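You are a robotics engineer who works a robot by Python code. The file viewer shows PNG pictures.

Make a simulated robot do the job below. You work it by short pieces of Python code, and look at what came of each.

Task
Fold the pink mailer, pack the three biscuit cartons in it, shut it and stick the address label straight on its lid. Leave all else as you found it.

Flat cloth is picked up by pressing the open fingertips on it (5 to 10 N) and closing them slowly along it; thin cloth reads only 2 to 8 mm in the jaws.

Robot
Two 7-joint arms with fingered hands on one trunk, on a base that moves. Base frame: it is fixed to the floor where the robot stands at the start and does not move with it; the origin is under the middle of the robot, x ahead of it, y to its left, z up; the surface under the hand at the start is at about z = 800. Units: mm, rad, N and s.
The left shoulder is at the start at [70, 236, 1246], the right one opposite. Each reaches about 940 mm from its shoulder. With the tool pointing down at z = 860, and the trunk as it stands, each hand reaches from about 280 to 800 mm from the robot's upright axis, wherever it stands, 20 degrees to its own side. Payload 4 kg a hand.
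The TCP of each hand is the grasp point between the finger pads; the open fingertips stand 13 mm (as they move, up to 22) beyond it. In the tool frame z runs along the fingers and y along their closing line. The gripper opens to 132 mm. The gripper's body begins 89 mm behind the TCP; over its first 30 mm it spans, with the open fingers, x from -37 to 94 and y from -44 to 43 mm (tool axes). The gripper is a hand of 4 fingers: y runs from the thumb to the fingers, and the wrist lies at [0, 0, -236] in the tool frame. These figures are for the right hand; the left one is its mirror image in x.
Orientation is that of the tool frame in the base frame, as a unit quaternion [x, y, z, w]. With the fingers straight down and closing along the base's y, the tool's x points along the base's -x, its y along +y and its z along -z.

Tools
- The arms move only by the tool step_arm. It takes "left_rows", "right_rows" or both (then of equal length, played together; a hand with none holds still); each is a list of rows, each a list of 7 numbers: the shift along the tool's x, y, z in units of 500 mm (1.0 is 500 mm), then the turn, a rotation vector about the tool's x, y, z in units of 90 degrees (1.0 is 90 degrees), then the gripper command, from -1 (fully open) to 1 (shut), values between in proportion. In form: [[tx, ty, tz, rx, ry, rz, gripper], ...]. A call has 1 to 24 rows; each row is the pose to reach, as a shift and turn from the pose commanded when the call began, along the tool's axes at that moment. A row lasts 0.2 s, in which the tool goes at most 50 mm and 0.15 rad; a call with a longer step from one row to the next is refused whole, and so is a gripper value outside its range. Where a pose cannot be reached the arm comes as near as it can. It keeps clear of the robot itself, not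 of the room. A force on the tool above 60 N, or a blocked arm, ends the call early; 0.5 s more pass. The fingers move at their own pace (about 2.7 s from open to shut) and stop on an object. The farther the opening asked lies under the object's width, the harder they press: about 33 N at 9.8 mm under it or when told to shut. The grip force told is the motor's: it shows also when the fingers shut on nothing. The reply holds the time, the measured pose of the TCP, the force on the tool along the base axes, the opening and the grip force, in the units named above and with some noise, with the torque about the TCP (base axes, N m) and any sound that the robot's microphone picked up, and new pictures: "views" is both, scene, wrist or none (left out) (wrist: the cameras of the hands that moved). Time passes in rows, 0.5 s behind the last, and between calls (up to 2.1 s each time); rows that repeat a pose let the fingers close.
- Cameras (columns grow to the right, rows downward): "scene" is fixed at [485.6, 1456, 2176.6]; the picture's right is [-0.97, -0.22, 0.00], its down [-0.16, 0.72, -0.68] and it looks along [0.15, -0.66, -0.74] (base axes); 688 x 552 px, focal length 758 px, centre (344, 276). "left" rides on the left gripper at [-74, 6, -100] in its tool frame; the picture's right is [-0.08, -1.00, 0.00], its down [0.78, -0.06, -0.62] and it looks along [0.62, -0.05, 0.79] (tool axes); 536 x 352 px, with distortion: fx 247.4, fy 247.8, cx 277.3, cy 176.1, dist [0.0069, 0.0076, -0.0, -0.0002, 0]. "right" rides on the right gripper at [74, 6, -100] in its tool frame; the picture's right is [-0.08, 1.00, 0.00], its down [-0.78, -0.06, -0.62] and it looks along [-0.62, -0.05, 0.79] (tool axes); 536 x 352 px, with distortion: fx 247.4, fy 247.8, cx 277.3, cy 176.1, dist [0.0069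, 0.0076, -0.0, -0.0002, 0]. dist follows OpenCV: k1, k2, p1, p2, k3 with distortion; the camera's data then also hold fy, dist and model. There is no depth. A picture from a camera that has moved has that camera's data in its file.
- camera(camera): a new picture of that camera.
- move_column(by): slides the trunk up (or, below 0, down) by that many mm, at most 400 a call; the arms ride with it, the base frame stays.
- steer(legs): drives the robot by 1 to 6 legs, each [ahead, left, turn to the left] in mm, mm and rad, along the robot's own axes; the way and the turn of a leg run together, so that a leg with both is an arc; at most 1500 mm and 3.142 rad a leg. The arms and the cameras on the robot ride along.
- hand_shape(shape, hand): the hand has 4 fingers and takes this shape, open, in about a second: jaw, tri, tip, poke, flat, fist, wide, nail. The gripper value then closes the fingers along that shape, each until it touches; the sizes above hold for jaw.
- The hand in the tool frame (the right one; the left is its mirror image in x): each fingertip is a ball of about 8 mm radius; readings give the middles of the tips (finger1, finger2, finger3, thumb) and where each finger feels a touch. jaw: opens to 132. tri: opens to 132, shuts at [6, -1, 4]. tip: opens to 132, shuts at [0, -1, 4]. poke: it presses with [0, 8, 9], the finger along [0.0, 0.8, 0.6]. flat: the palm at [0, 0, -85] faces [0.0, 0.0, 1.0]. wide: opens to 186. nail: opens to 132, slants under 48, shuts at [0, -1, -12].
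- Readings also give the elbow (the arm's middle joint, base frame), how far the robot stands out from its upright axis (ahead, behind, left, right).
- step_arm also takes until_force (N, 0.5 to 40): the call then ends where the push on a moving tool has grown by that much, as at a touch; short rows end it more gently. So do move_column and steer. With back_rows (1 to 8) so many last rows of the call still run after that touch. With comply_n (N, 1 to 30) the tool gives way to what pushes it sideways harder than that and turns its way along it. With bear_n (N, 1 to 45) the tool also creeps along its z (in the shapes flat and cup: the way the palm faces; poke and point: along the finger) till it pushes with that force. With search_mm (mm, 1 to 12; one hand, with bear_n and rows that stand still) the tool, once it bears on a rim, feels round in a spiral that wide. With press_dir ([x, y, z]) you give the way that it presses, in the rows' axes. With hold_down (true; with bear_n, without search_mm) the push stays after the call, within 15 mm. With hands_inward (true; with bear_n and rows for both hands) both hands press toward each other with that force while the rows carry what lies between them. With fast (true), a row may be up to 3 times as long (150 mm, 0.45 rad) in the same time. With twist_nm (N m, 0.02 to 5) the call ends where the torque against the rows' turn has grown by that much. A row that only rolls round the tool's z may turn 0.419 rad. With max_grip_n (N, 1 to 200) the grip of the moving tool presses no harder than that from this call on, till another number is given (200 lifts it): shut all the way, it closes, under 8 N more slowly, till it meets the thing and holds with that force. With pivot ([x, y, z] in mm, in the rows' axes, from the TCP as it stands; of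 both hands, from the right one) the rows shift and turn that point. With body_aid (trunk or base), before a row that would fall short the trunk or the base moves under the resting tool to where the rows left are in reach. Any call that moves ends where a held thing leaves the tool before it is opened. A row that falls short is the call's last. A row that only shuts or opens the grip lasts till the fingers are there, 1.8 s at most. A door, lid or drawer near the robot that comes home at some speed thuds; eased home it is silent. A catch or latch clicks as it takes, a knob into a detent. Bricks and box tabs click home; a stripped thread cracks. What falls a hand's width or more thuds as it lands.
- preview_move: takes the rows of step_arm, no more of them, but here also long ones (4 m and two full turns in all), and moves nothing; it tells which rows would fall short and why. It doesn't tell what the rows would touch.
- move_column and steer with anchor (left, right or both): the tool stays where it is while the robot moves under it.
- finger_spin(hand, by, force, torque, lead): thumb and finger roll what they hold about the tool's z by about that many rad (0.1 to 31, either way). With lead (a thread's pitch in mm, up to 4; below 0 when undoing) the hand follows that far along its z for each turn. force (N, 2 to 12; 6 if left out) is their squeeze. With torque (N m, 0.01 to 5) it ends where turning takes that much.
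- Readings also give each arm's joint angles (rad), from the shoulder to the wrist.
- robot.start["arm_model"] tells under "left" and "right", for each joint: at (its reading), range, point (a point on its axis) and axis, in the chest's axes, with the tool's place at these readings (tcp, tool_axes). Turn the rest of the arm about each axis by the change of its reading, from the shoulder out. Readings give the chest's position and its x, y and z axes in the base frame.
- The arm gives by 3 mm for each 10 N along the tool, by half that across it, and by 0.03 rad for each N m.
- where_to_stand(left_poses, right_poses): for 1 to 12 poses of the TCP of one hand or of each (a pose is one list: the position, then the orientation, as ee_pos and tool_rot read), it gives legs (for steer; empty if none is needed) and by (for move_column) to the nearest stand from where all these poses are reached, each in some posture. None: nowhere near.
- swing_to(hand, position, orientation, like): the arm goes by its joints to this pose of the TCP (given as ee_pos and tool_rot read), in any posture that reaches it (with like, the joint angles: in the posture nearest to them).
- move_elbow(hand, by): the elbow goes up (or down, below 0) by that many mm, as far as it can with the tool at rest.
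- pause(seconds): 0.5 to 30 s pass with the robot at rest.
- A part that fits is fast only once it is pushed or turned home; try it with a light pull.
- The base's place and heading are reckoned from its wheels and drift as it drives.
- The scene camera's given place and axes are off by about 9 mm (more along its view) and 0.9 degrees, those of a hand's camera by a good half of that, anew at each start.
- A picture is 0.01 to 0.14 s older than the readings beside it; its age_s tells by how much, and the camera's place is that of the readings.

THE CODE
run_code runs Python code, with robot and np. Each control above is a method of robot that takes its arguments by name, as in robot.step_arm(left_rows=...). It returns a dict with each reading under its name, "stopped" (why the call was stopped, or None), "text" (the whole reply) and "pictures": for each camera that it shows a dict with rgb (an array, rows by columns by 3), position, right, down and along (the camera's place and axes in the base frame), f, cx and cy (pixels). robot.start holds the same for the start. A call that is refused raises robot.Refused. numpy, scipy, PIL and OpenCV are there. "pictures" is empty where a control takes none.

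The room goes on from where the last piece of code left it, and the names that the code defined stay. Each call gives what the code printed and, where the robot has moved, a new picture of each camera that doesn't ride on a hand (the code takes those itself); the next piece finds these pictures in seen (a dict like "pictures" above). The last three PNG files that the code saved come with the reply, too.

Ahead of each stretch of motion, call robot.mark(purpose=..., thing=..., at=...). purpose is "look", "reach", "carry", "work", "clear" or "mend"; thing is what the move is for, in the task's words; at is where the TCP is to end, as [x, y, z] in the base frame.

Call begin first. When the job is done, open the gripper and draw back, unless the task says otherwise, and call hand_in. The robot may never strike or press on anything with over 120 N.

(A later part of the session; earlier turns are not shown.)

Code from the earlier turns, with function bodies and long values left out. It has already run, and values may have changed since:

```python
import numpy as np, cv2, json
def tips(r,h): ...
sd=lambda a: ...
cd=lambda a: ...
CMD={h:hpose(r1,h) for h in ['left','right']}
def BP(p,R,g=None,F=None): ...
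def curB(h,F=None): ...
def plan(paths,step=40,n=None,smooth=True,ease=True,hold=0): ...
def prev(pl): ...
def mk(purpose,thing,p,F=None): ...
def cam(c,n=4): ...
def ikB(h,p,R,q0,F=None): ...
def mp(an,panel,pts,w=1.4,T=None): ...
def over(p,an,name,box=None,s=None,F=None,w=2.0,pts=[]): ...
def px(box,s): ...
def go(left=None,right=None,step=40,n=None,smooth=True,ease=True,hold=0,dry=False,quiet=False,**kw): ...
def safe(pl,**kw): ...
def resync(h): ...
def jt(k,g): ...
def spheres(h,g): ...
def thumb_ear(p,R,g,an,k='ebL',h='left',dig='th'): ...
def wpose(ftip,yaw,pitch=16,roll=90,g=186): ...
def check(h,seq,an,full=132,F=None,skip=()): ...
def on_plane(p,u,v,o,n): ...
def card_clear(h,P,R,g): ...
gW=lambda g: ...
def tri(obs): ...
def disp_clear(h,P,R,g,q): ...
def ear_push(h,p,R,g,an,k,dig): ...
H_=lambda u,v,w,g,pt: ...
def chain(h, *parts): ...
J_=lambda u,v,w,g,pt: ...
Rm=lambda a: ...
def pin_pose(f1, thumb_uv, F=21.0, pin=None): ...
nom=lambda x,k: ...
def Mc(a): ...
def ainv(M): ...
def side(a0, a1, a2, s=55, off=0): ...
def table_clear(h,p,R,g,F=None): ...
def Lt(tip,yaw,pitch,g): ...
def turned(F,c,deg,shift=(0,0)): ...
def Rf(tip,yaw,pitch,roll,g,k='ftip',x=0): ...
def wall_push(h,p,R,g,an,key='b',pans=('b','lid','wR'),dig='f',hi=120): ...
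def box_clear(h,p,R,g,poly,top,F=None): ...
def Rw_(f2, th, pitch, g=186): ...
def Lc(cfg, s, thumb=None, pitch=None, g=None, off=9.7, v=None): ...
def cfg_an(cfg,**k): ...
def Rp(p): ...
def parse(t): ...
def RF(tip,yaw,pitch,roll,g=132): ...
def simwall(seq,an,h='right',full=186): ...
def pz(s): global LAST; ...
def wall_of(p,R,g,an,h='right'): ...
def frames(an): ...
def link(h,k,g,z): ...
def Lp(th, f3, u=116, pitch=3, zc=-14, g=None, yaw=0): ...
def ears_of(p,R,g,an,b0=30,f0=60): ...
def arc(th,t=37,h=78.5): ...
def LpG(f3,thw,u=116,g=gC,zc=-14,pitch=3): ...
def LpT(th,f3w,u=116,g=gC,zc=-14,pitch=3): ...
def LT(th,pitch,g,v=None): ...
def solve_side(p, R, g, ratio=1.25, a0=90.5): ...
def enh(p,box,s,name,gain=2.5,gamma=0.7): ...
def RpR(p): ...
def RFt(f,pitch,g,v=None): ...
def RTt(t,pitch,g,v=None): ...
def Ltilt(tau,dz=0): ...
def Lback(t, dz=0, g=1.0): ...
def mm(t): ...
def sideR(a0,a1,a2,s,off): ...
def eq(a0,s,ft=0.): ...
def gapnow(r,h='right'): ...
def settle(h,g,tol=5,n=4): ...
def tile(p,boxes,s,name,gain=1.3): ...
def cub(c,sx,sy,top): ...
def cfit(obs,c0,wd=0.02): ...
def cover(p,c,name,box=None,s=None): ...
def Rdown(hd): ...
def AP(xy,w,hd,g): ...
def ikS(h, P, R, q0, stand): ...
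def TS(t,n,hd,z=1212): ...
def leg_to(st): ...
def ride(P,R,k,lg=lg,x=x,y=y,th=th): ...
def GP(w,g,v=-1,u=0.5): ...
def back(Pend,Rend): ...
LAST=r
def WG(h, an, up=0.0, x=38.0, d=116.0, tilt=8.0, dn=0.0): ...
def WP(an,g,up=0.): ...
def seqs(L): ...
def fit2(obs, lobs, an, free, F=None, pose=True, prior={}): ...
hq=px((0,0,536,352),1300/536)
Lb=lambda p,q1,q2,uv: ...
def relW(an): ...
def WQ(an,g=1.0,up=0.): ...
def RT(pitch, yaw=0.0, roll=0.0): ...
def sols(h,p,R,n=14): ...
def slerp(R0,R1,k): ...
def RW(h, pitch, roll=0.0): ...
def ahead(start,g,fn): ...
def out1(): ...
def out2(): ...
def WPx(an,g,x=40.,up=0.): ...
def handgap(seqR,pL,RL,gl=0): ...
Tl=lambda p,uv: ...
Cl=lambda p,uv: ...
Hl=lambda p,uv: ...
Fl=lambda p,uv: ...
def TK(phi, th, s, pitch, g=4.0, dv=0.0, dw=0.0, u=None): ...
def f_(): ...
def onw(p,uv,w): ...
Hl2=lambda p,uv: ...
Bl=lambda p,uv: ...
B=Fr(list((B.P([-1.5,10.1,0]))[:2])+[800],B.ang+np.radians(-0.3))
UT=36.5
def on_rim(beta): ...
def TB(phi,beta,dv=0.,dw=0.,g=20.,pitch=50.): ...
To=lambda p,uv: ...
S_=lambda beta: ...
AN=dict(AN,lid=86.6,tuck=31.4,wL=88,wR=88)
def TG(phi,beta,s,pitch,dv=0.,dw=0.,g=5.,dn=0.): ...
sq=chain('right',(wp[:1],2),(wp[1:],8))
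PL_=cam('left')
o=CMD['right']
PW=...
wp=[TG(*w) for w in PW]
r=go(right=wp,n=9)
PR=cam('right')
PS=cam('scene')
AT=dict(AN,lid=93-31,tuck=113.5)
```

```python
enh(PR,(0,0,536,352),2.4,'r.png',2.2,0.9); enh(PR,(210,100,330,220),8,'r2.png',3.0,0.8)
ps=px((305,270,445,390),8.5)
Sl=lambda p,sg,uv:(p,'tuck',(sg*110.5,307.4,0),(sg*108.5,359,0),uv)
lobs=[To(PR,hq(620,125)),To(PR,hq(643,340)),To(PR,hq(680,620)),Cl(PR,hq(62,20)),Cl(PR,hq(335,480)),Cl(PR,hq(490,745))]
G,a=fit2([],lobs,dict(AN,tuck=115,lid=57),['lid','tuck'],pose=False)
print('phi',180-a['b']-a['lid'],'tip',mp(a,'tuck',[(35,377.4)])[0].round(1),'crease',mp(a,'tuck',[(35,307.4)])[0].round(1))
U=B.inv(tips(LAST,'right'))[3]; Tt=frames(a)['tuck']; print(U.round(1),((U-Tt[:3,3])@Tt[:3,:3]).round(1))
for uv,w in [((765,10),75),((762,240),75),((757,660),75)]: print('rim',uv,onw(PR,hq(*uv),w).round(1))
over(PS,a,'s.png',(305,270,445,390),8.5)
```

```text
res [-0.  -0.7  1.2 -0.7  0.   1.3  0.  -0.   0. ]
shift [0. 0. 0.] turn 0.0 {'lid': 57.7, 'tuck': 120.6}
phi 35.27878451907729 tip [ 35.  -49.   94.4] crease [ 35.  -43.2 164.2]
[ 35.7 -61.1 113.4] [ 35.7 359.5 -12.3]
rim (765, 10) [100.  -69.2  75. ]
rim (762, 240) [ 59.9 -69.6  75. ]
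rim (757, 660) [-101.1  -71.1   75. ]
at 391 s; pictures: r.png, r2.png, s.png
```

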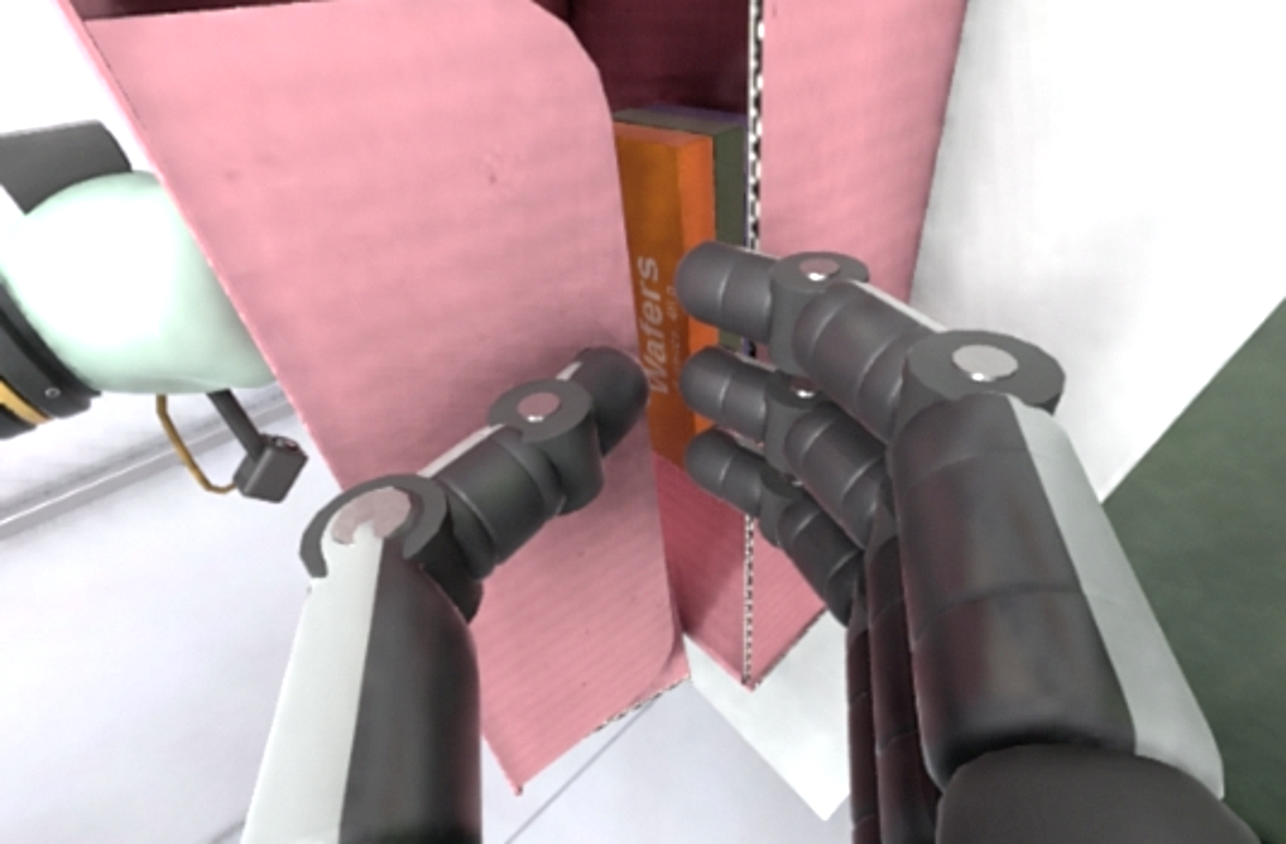

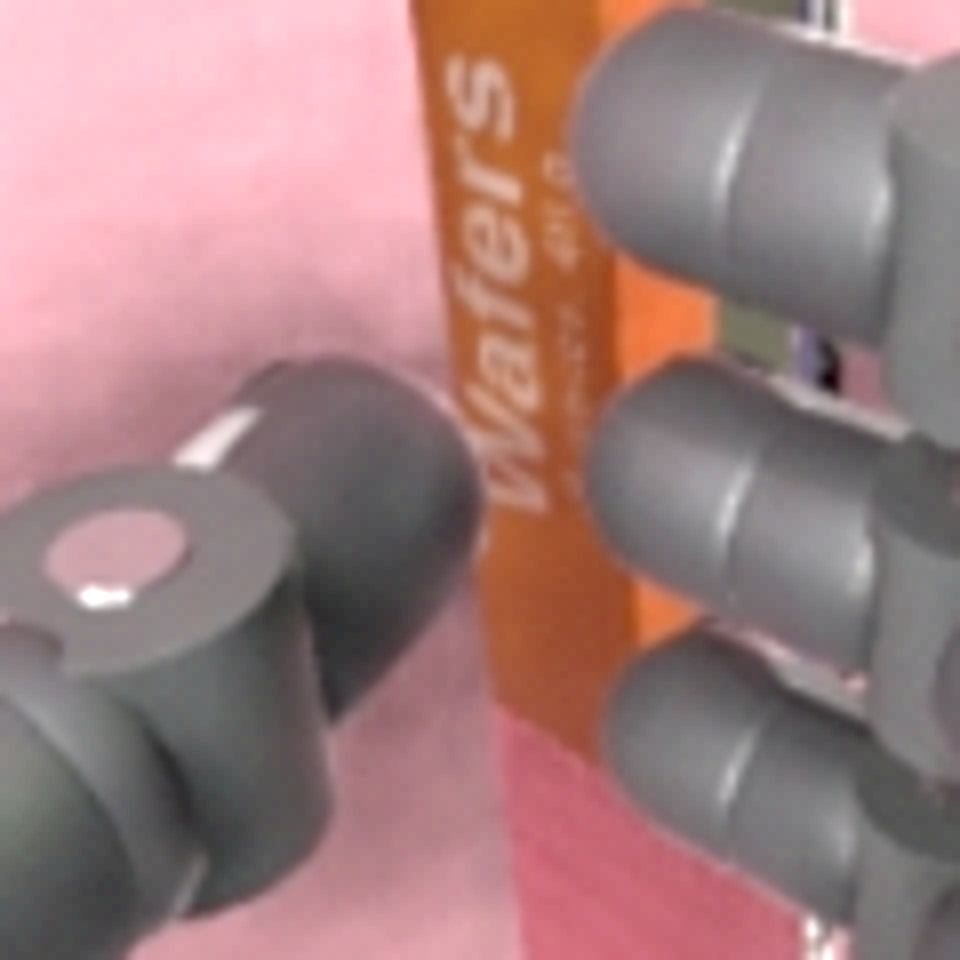

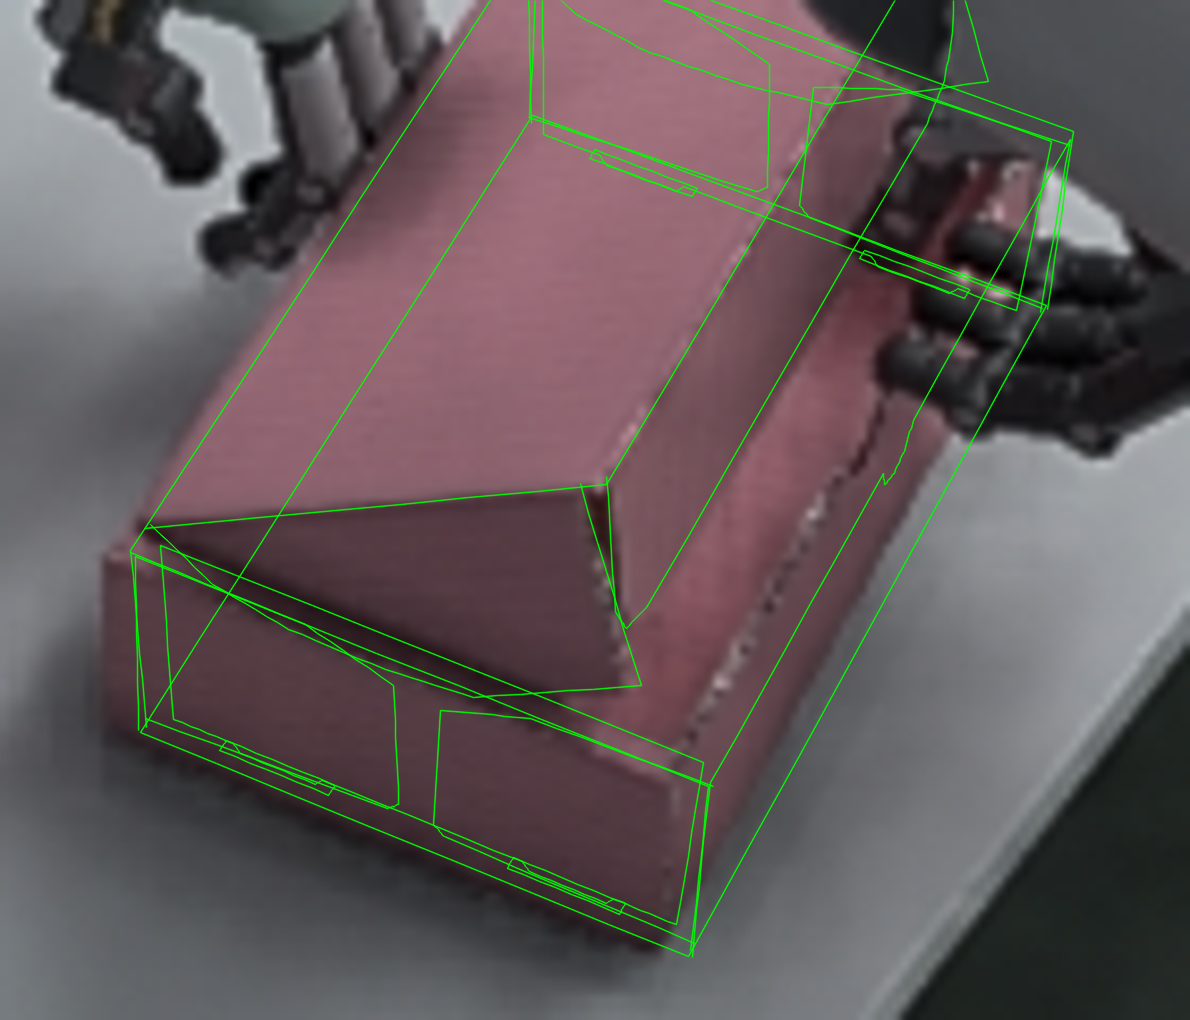

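```python
p0,R0=curB('right'); print(p0.round(1))
wp=[BP([36.5,-78,96],R0,gW(10)),BP([36.5,-78.5,85],R0,gW(10)),BP([36.5,-78,74.5],R0,gW(10))]
sq=plan({'right':wp},n=6)['right']; sq=[(p,R,gW(10)) for p,R,g in sq]
mk('work','tuck flap of the mailer',[36.5,-78,74.5])
r=safe({'right':sq})
print(r['right_fingertips'],B.inv(tips(r,'right')).round(1))
PR=cam('right'); PS=cam('scene'); AT=dict(AN,lid=93-24,tuck=114)
over(PR,AT,'r.png'); enh(PS,(305,270,445,390),8.5,'s.png',1.4,0.9)
```

```text
[ 36.5 -73.4 105.1]
t 392.5 stopped: None
  left B [ 26.6 126.1  54.8] F [0.2 3.7 2.3] gap 5.0 gf 0.1 q [ 1.68 -0.21 -2.28  0.65 -1.17  0.64 -0.56]
  right B [ 36.4 -78.1  73.2] F [-0.  -2.4  1.1] gap 9.2 gf 0.1 q [ 2.   -0.29 -2.29  2.23 -1.29 -0.68  0.95]
   left_touch: [[-23.5, 41.6, -20.3], [0.5, 41.5, -21.4], [22.9, 42.3, -21.5], -] | right_touch: [-, -, -, [-0.2, -20.6, -0.1]] | right joints allow a turn about the tool's z of: [2.094, -0.873] | stops so far: 1, the hardest at 64 N
   err right [-0.1 -0.1 -1.3] [ 0.1 -0.1  0.2]
[[23.7, 13.2, 4.8], [-0.2, 13.4, 5.0], [-23.4, 13.2, 5.6], [0.2, -15.1, 3.3]] [[ 60.1 -83.7  60.4]
 [ 36.3 -83.8  60.1]
 [ 13.  -83.3  59.8]
 [ 36.5 -65.2  81.8]]
at 393 s; pictures: scene, r.png, s.png
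```

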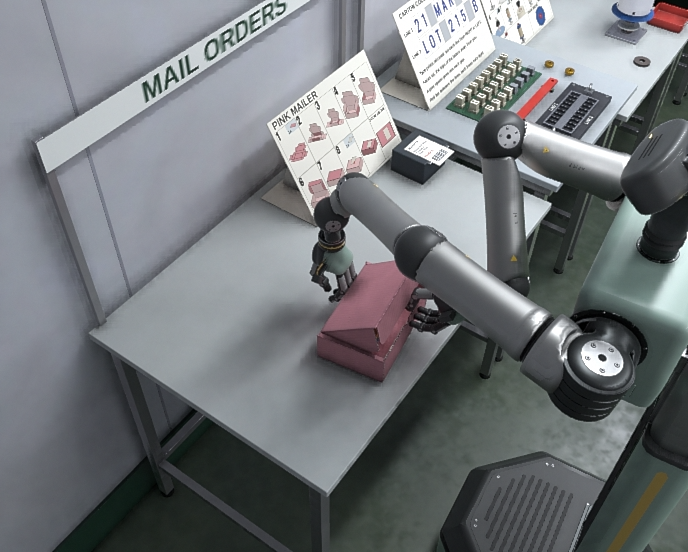

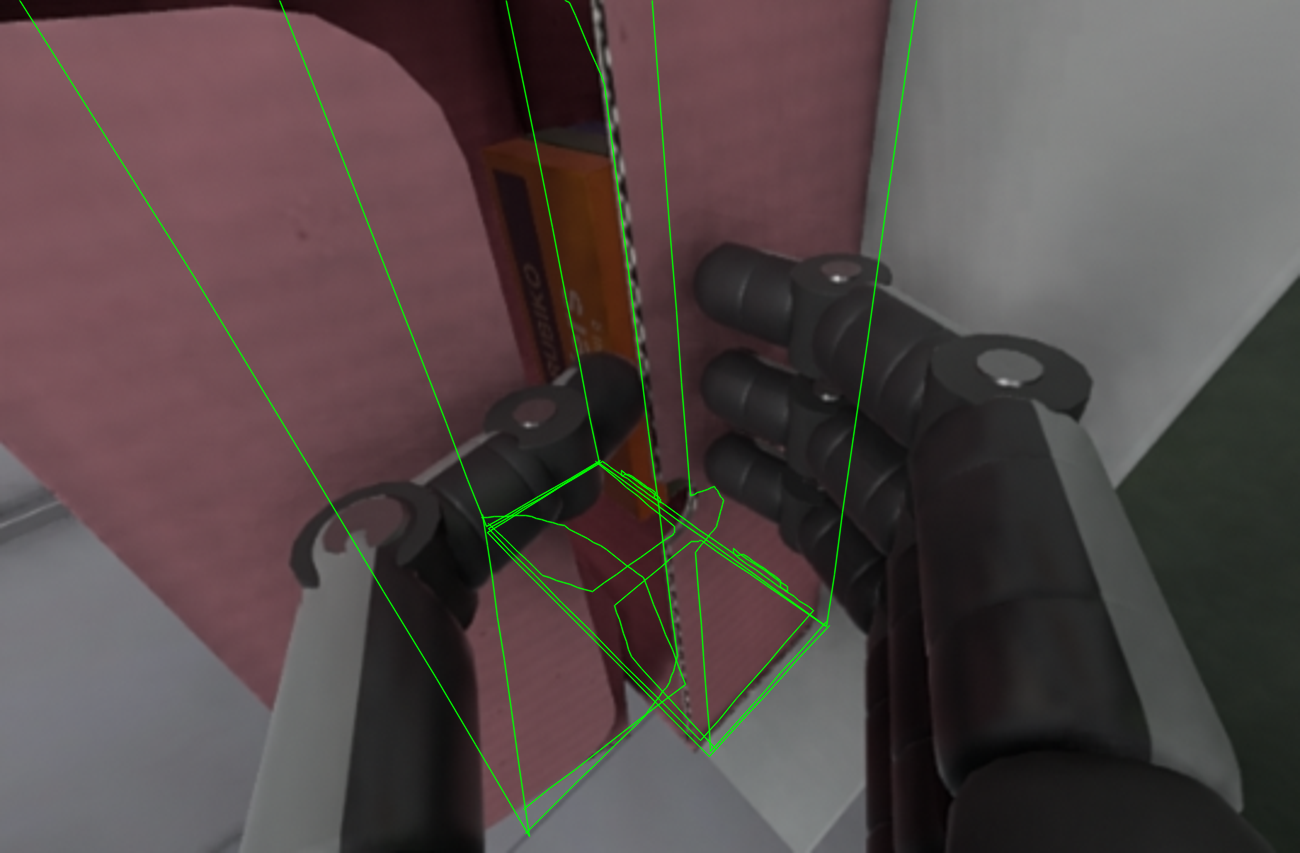

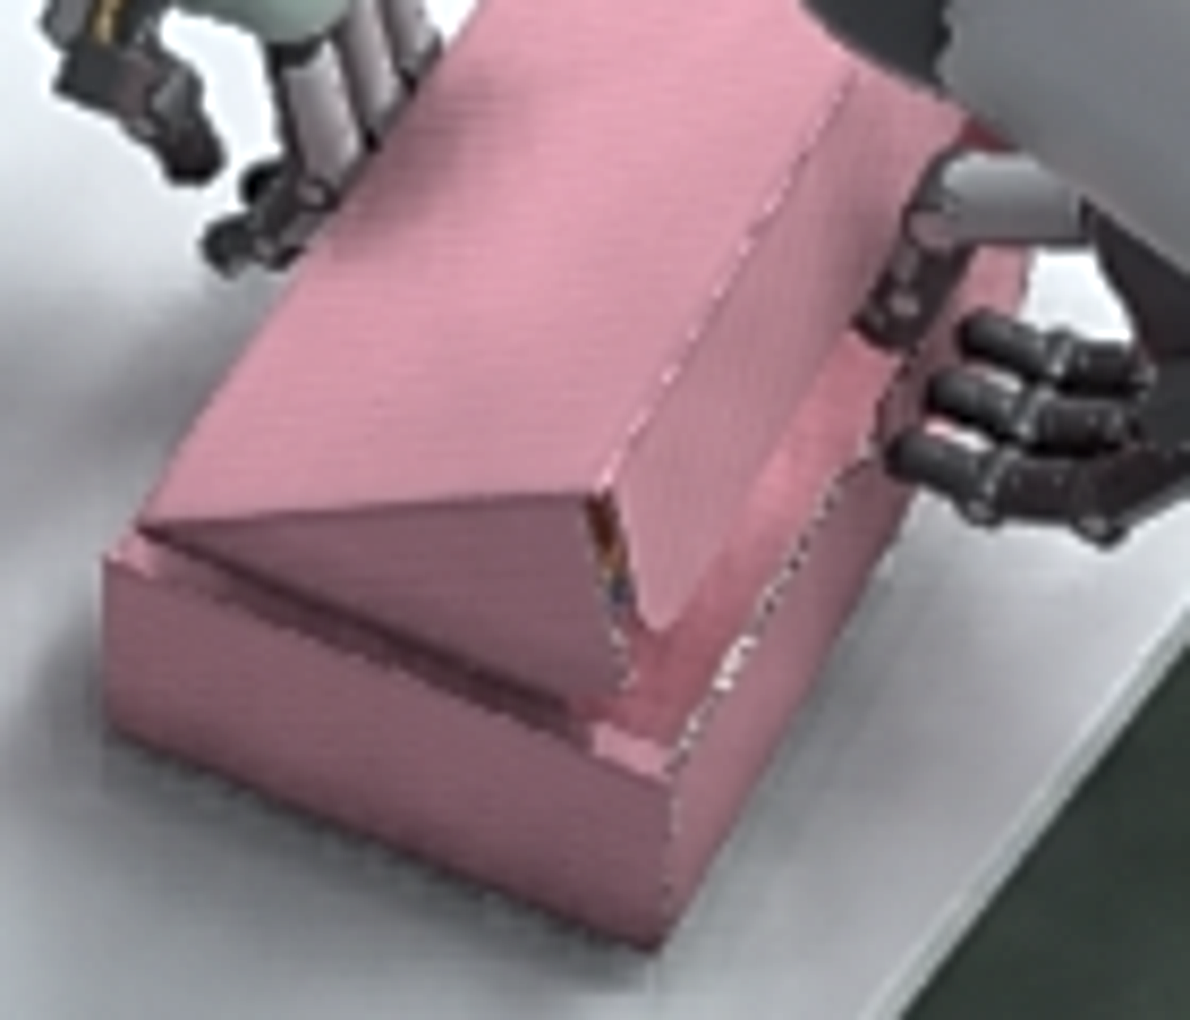

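```python
R44=RW('right',44,90); HH=np.array([83.5,75.])
def LH(Lv,Lw,g): return BP(np.array([UT,Lv,Lw])-R44@np.array([0,8+g/2,5.]),R44,gW(g))
def onface(phi,beta,e):
    C=HH+154.6*np.array([-cd(phi),sd(phi)]); return C-e*np.array([cd(beta),sd(beta)])+9.7*np.array([-sd(beta),cd(beta)])
p0,R0=curB('right')
La=onface(35.3,55,48); Lb_=onface(35,68,46); Lc=onface(34,81,44)
w_out=[BP(p0+[0,-20,19],R44,gW(10)),BP([UT,-113,128],R44,gW(45)),LH(La[0]-16,La[1]+8,56)]
w_in=[LH(*La,56),LH(Lb_[0]+1,Lb_[1],46),LH(Lc[0]+2,Lc[1],36)]
sq=chain('right',(w_out[:1],2),(w_out[1:],5))
print([(B.inv(s[0]).round(0).tolist(),round((1-s[2])*93)) for s in sq],[B.inv(w[0]).round(0).tolist() for w in w_in])
AT=dict(AN,lid=57.7,tuck=90); print(check('right',sq[2:],AT,186)[:4])
mk('mend','tuck flap of the mailer',B.inv(sq[-1][0]))
r=safe({'right':sq})
print(r['right_fingertips'],B.inv(tips(r,'right')).round(1))
PR=cam('right'); PS=cam('scene')
over(PR,AT,'r.png'); over(PS,AT,'s.png',(305,270,445,390),8.5)
```

```text
[([36.0, -88.0, 84.0], 10), ([36.0, -98.0, 94.0], 10), ([36.0, -109.0, 110.0], 26), ([37.0, -113.0, 129.0], 45), ([36.0, -105.0, 147.0], 50), ([36.0, -90.0, 159.0], 53), ([37.0, -73.0, 168.0], 56)] [[37.0, -57.0, 160.0], [37.0, -50.0, 150.0], [36.0, -45.0, 142.0]]
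[(0, 4.2, 'tuck', 'thtip'), (3, 15.7, 'tuck', 'thtip'), (4, 17.1, 'tuck', 'f1tip'), (1, 17.2, 'tuck', 'thtip')]
t 394.4 stopped: None
  left B [ 29. 126.  54.] F [-0.   2.2  1.6] gap 5.4 gf 0.0 q [ 1.68 -0.21 -2.28  0.65 -1.16  0.64 -0.56]
  right B [ 36.7 -73.2 166.8] F [-0.8 -1.3  0.2] gap 53.3 gf 0.1 q [ 2.25 -0.14 -2.1   2.34 -1.25 -0.48  0.83]
   left_touch: [[-22.6, 50.8, -36.9], [0.4, 50.0, -37.2], [23.5, 49.5, -37.0], -] | right_touch: [-, -, -, [0.0, -57.3, -19.0]] | right joints allow a turn about the tool's z of: [2.094, -3.142] | stops so far: 1, the hardest at 64 N
   err right [ 0.2 -0.5 -1.2] [ 0.  -0.1  0.2]
[[23.0, 32.1, 5.6], [-0.2, 31.5, 4.8], [-22.7, 32.4, 5.4], [-0.4, -39.0, 3.2]] [[ 59.8 -91.4 139.8]
 [ 36.6 -91.7 140.8]
 [ 14.1 -91.9 139.7]
 [ 36.2 -43.9 192.7]]
at 395 s; pictures: scene, r.png, s.png
```

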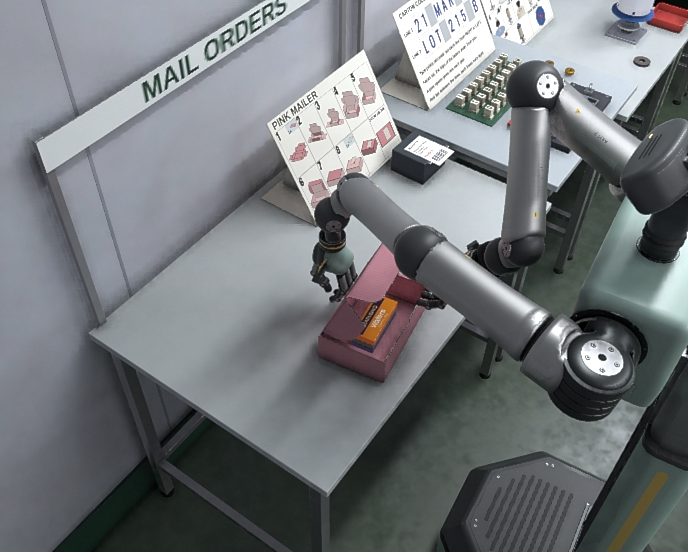

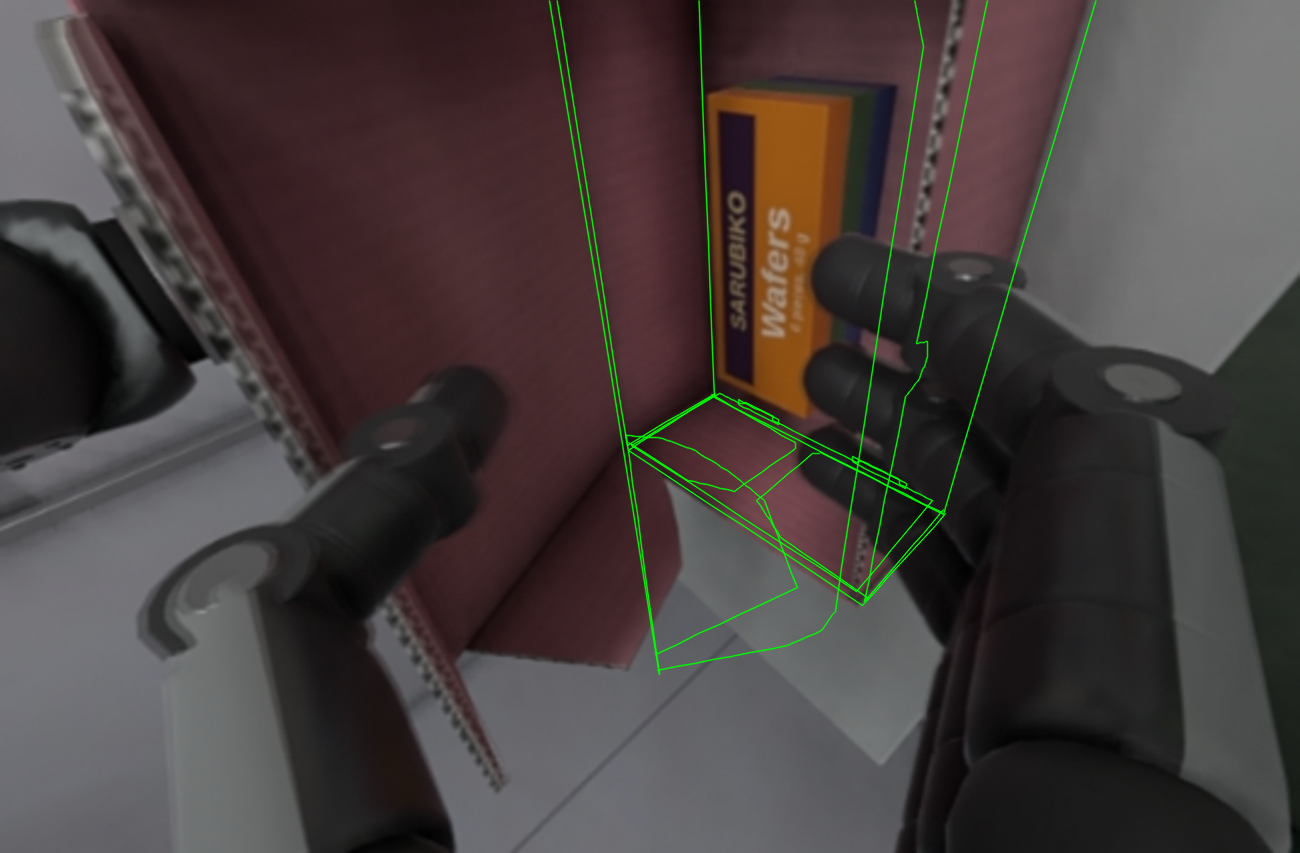

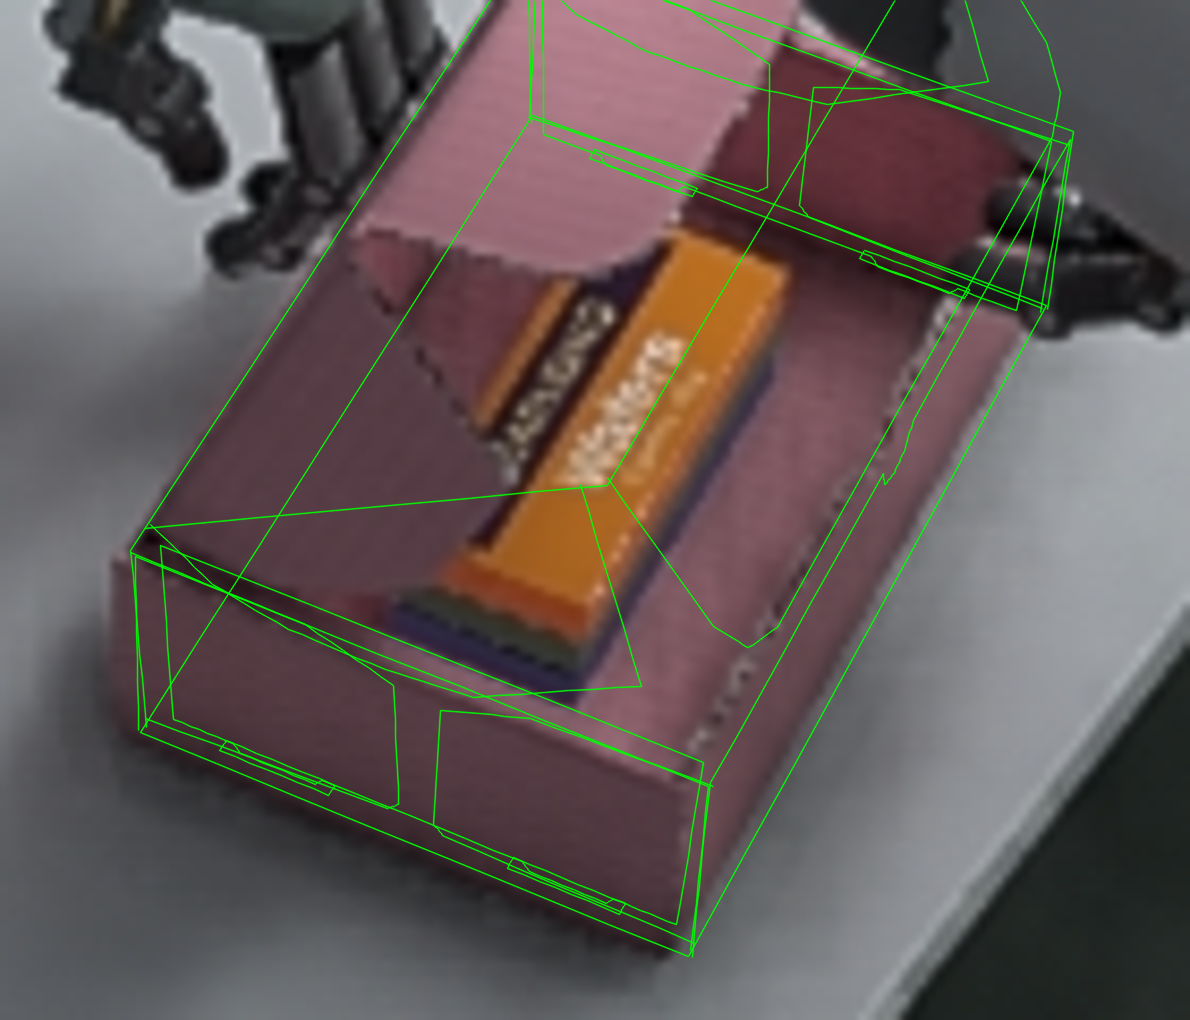

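```python
PL_=cam('left')
enh(PR,(170,130,330,300),6.5,'r.png',2.4,0.8); enh(PS,(310,310,390,370),14,'s.png',2.0,0.9)
obs=[(PR,'wL',(-177,278),hq(628,668)),(PR,'wL',(-177,223),hq(682,565)),(PR,'wL',(-112,299),hq(468,650))]
lobs=[Tl(PR,hq(110,160)),Tl(PR,hq(300,465)),Tl(PR,hq(450,705))]
G,a=fit2(obs,lobs,dict(AN,tuck=70,lid=25,wL=85),['lid','tuck','wL'],pose=False)
print('phi',180-a['b']-a['lid'],'tip',mp(a,'tuck',[(35,377.4)])[0].round(1),'crease',mp(a,'tuck',[(35,307.4)])[0].round(1))
over(PS,a,'s2.png',(305,250,445,390),8)
```

```text
res [ 1.  -1.1 -0.9  1.   0.8 -3.5 -0.3 -0.2  0.9 -0.   0.   0. ]
shift [-0. -0.  0.] turn 0.0 {'lid': 26.1, 'tuck': 55.1, 'wL': 77.2}
phi 66.805339959207 tip [ 35.  -46.4 231.3] crease [ 35.   22.1 217. ]
at 395 s; pictures: r.png, s.png, s2.png
```

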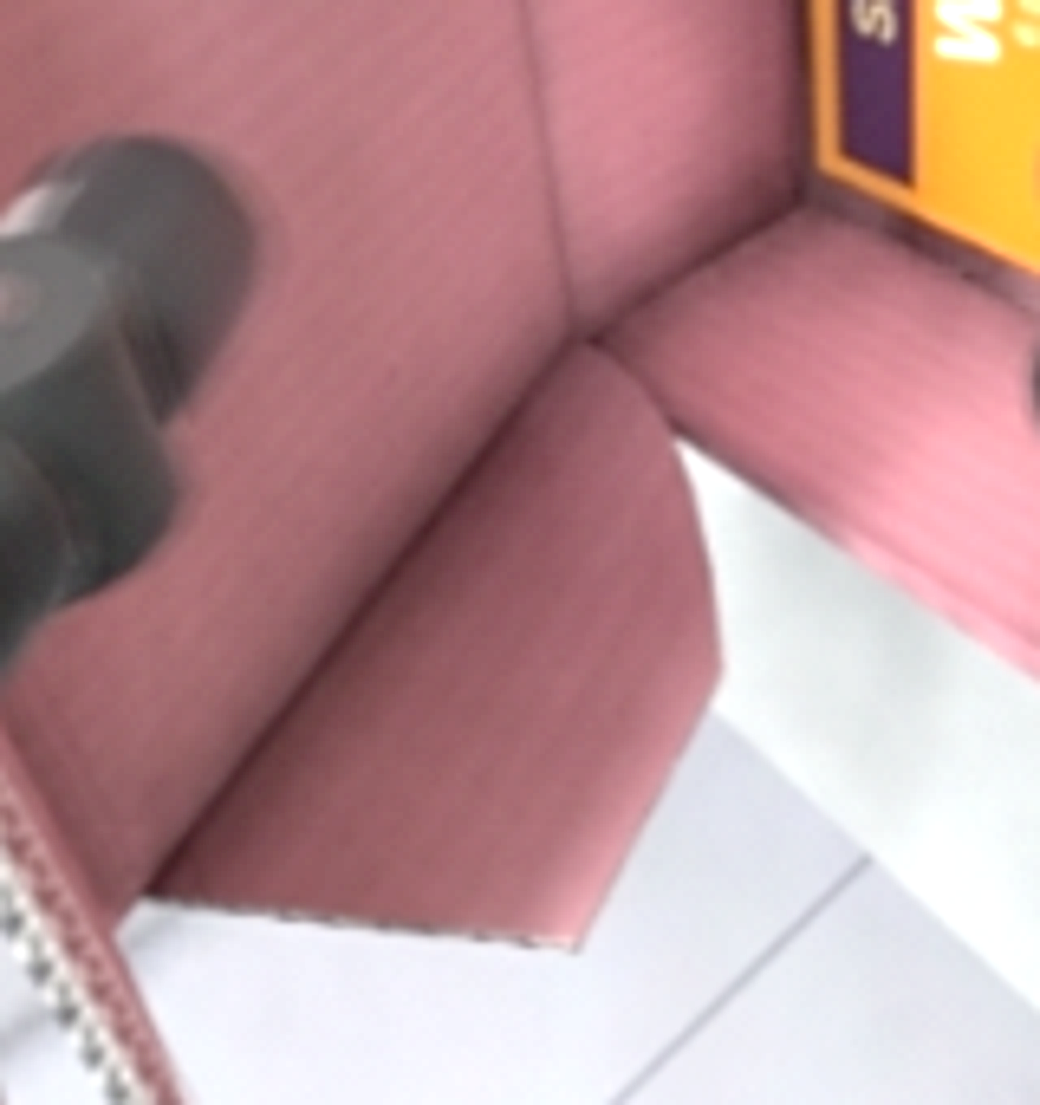

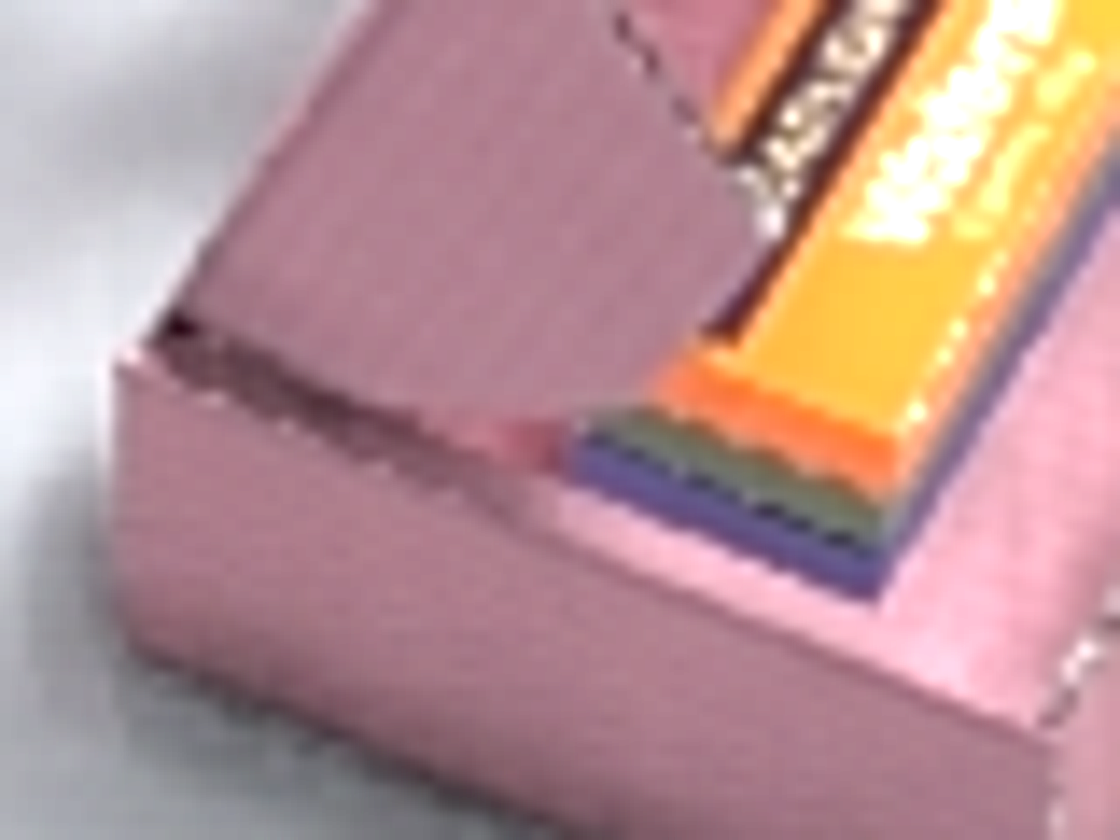

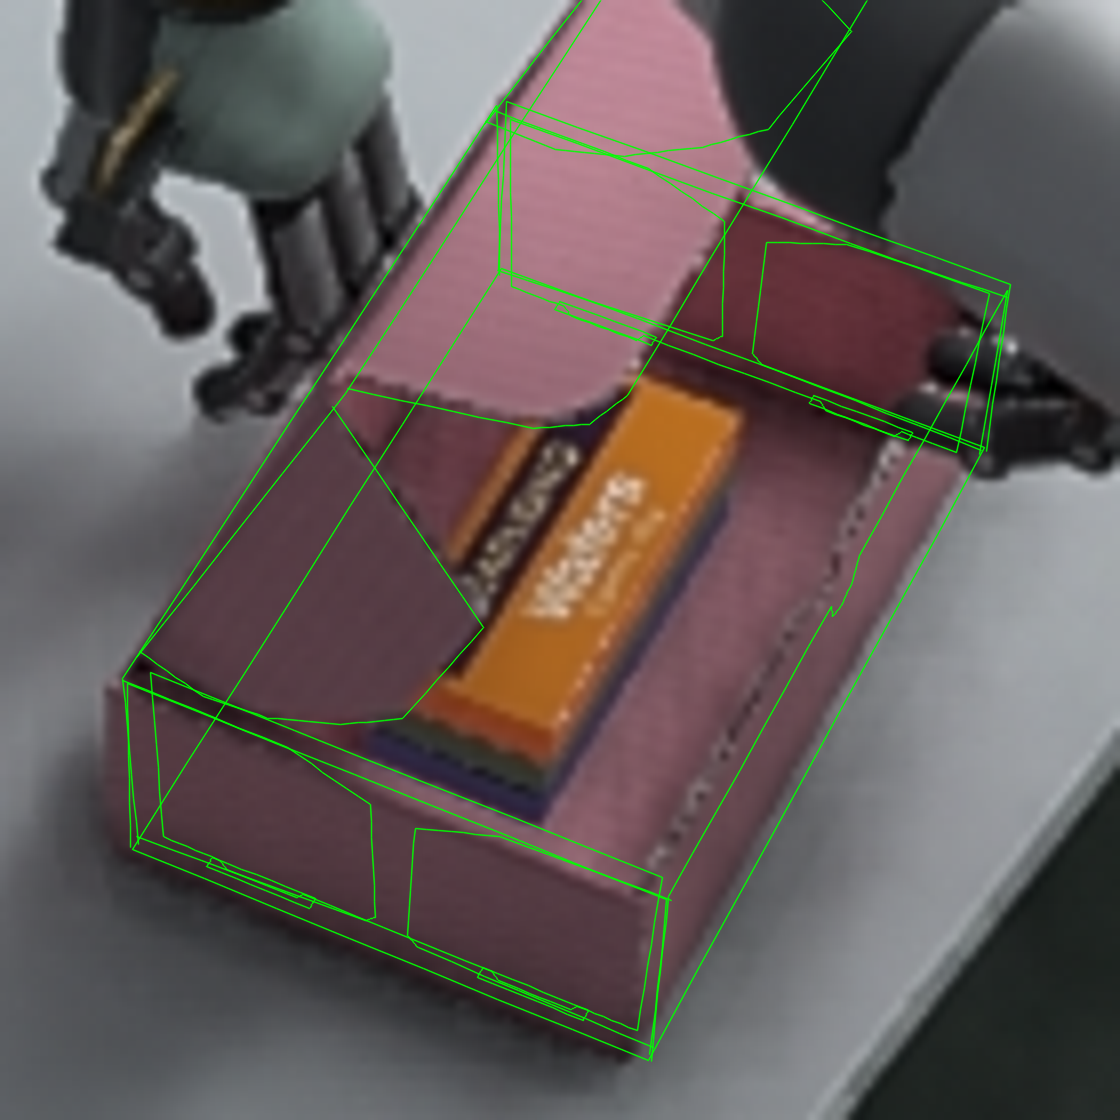

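```python
p0,R0=curB('right')
w=[BP(p0+[0,-12,-8],R0,gW(56)),BP(p0+[0,-32,-12],RW('right',46,90),gW(56)),BP(p0+[0,-52,-2],RW('right',52,90),gW(56))]
mk('mend','tuck flap of the mailer',B.inv(w[-1][0]))
r=go(right=w,n=7)
print(r['right_fingertips'],B.inv(tips(r,'right')).round(1))
PR=cam('right'); PS=cam('scene'); AT=dict(AN,lid=43,tuck=78)
over(PR,AT,'r.png'); over(PS,AT,'s.png',(305,250,445,390),8)
```

```text
t 396.8 stopped: None
  left B [ 27.4 125.2  52.4] F [ 0.4  0.9 -0.5] gap 4.7 gf 0.1 q [ 1.68 -0.21 -2.27  0.66 -1.16  0.62 -0.56]
  right B [  37.2 -124.3  165.6] F [ 0.8 -0.1 -0.5] gap 55.5 gf 0.1 q [ 2.26 -0.09 -1.99  2.43 -1.25 -0.32  0.85]
   left_touch: [-, [0.6, 50.6, -37.2], -, -] | right joints allow a turn about the tool's z of: [2.094, -3.84] | stops so far: 1, the hardest at 64 N
   err right [ 0.7  0.5 -0.4] [0.1 0.1 0.2]
[[23.0, 35.9, 5.5], [0.4, 34.4, 5.4], [-22.6, 36.3, 5.6], [0.0, -38.0, 4.2]] [[  60.2 -149.   139.1]
 [  37.6 -148.   140.1]
 [  14.6 -149.5  138.9]
 [  37.1  -91.7  185.7]]
at 397 s; pictures: scene, r.png, s.png
```

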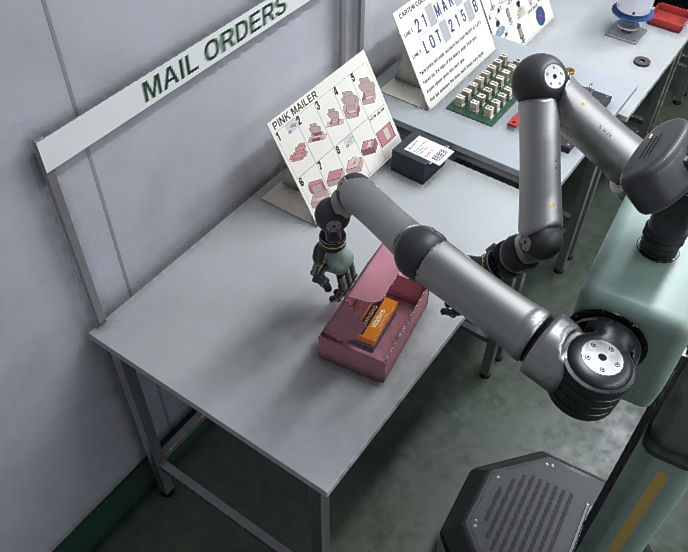

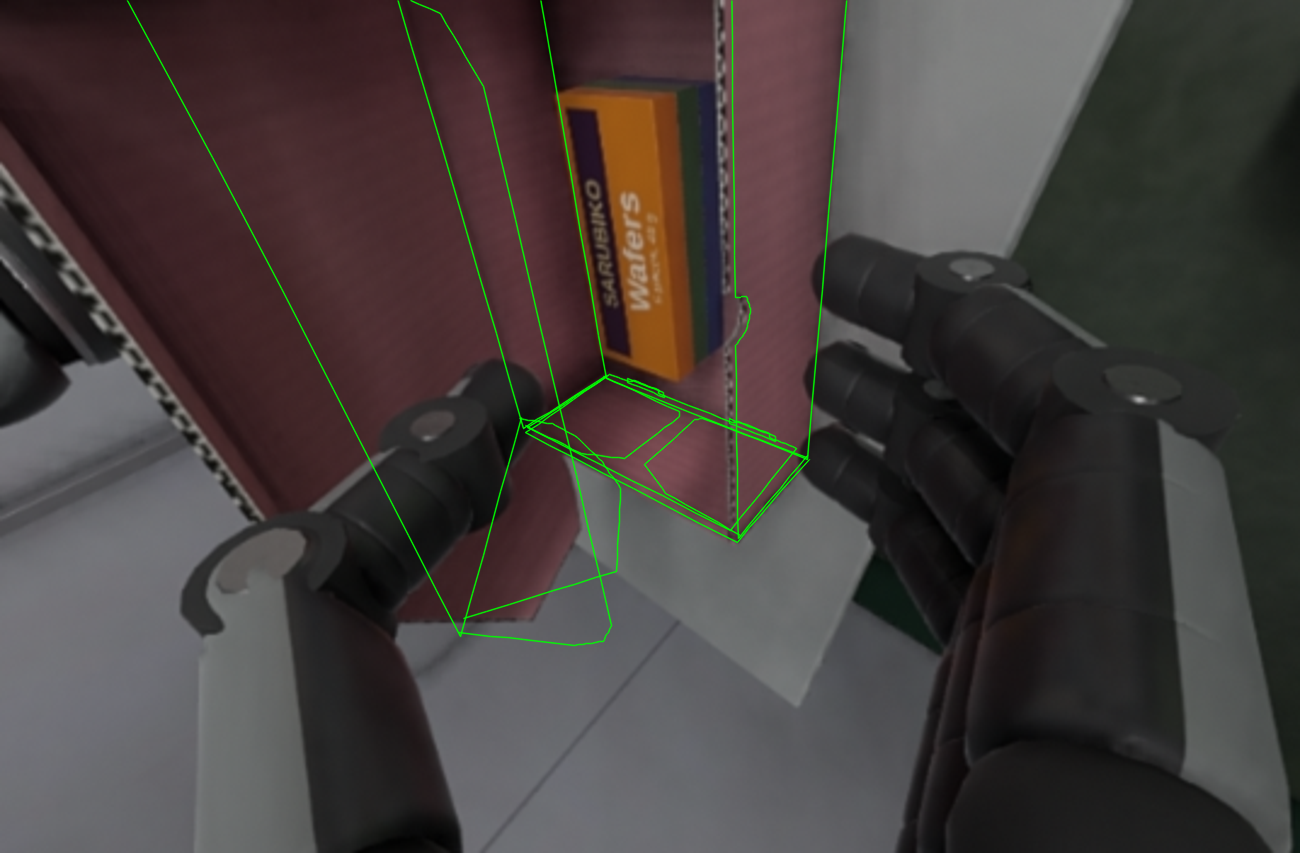

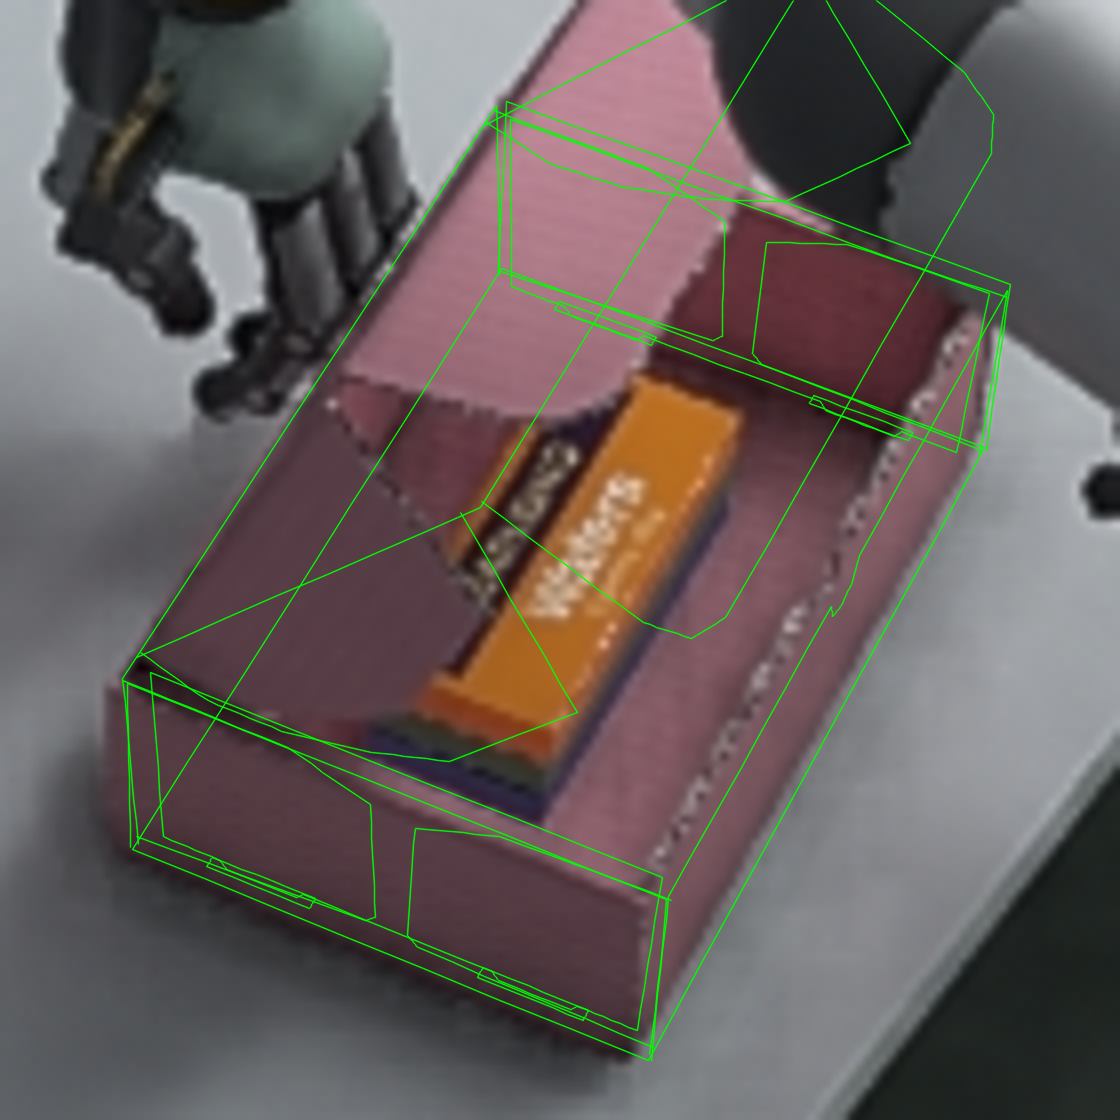

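```python
lobs=[Tl(PR,hq(20,205)),Tl(PR,hq(130,355)),Tl(PR,hq(245,510))]
obs=[(PR,'wL',(-177,278),hq(534,620)),(PR,'wL',(-177,223),hq(581,525))]
G,a=fit2(obs,lobs,dict(AN,tuck=55,lid=26,wL=77),['lid','tuck','wL'],pose=False)
print('phi',180-a['b']-a['lid'],'tip',mp(a,'tuck',[(35,377.4)])[0].round(1),'crease',mp(a,'tuck',[(35,307.4)])[0].round(1))
for uv,w in [((719,10),75),((727,280),75),((733,520),75),((846,0),0),((808,458),0)]: print('front',uv,onw(PR,hq(*uv),w).round(1))
def LP(Lv,Lw,g,pit): R=RW('right',pit,90); return BP(np.array([UT,Lv,Lw])-R@np.array([0,8+g/2,5.]),R,gW(g))
q,e,er,ptsL=ikB('left',*curB('left'),LAST['left_joint angles']); print(ptsL.round(0))
def armgap(seq):
    out=[]; A_,C_=ptsL[3],ptsL[4]; caps=[(A_+(C_-A_)*k,50) for k in np.linspace(0,1,15)]
    nmL,CL,rL=spheres('left',5); pL,RL=curB('left'); X2=np.vstack([pL+CL@RL.T,[c[0] for c in caps]]); r2=np.r_[rL,[c[1] for c in caps]]; n2=nmL+['forearm']*15
    for i,(p,R,g) in enumerate(seq):
        nm,C,rad=spheres('right',(1-g)*93); X=B.inv(p)+C@(B.R.T@R).T; D=np.linalg.norm(X[:,None]-X2[None],axis=2)-rad[:,None]-r2[None]; k=np.unravel_index(D.argmin(),D.shape); out.append((round(float(D.min()),1),i,nm[k[0]],n2[k[1]]))
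    return sorted(out)[:3]
L0=onface(67,-12,54)
w_up=[LP(-140,200,50,57),LP(-105,255,46,62),LP(-55,262,46,62),LP(L0[0]-2,L0[1]+8,46,62)]
w_f=[LP(*onface(ph,b_,e_),g,pit) for ph,b_,e_,g,pit in [(67,-12,54,46,62),(63,2,52,48,62),(59,18,50,50,63),(57,35,47,52,64),(55,52,45,52,65)]]
s1=chain('right',(w_up,9)); s2=ahead({'right':s1[-1]},s1[-1][2],lambda:chain('right',(w_f,9)))
print(check('right',s1,dict(a,wL=77,wR=77),186)[:3]); print(armgap(s1+s2)); t=prev({'right':s1+s2})
```

```text
res [ 0.6 -1.4 -1.1  1.3  0.6 -0.3 -0.4 -0.   0.   0. ]
shift [-0. -0.  0.] turn 0.0 {'lid': 27.1, 'tuck': 54.1, 'wL': 77.7}
phi 65.81959900923029 tip [ 35.  -48.9 230.1] crease [ 35.   19.7 215.9]
front (719, 10) [ 95.3 -75.8  75. ]
front (727, 280) [ 15.9 -76.7  75. ]
front (733, 520) [-108.6  -77.4   75. ]
front (846, 0) [ 90.9 -78.    0. ]
front (808, 458) [-122.9  -78.7    0. ]
[[-155. -464.  410.]
 [-228. -461.  410.]
 [-201. -361.  422.]
 [-116. -131.  428.]
 [  51.   83.  351.]
 [  27.  125.  289.]
 [  27.  125.  234.]]
[(8, 9.7, 'tuck', 'f1tip'), (7, 20.3, 'tuck', 'f1tip'), (2, 26.3, 'tuck', 'thtip')]
[(-24.9, 8, 'palm', 'forearm'), (-23.4, 9, 'palm', 'forearm'), (-18.6, 10, 'palm', 'forearm')]
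PREVIEW right hand would fall short: row 8, 9, 10, 11 (row 8: the arm would meet the other arm; short by 15.0 mm and 0.0 rad; another posture of the arm reaches the last pose; with body_aid the robot looks for a place from which the rows are in reach)
right fingertips at the last pose, as now bent (base frame): [[585.0, 312.0, 970.0], [591.0, 335.0, 972.0], [596.0, 357.0, 970.0], [655.0, 319.0, 1004.0]]
at 397 s; pictures: scene
```

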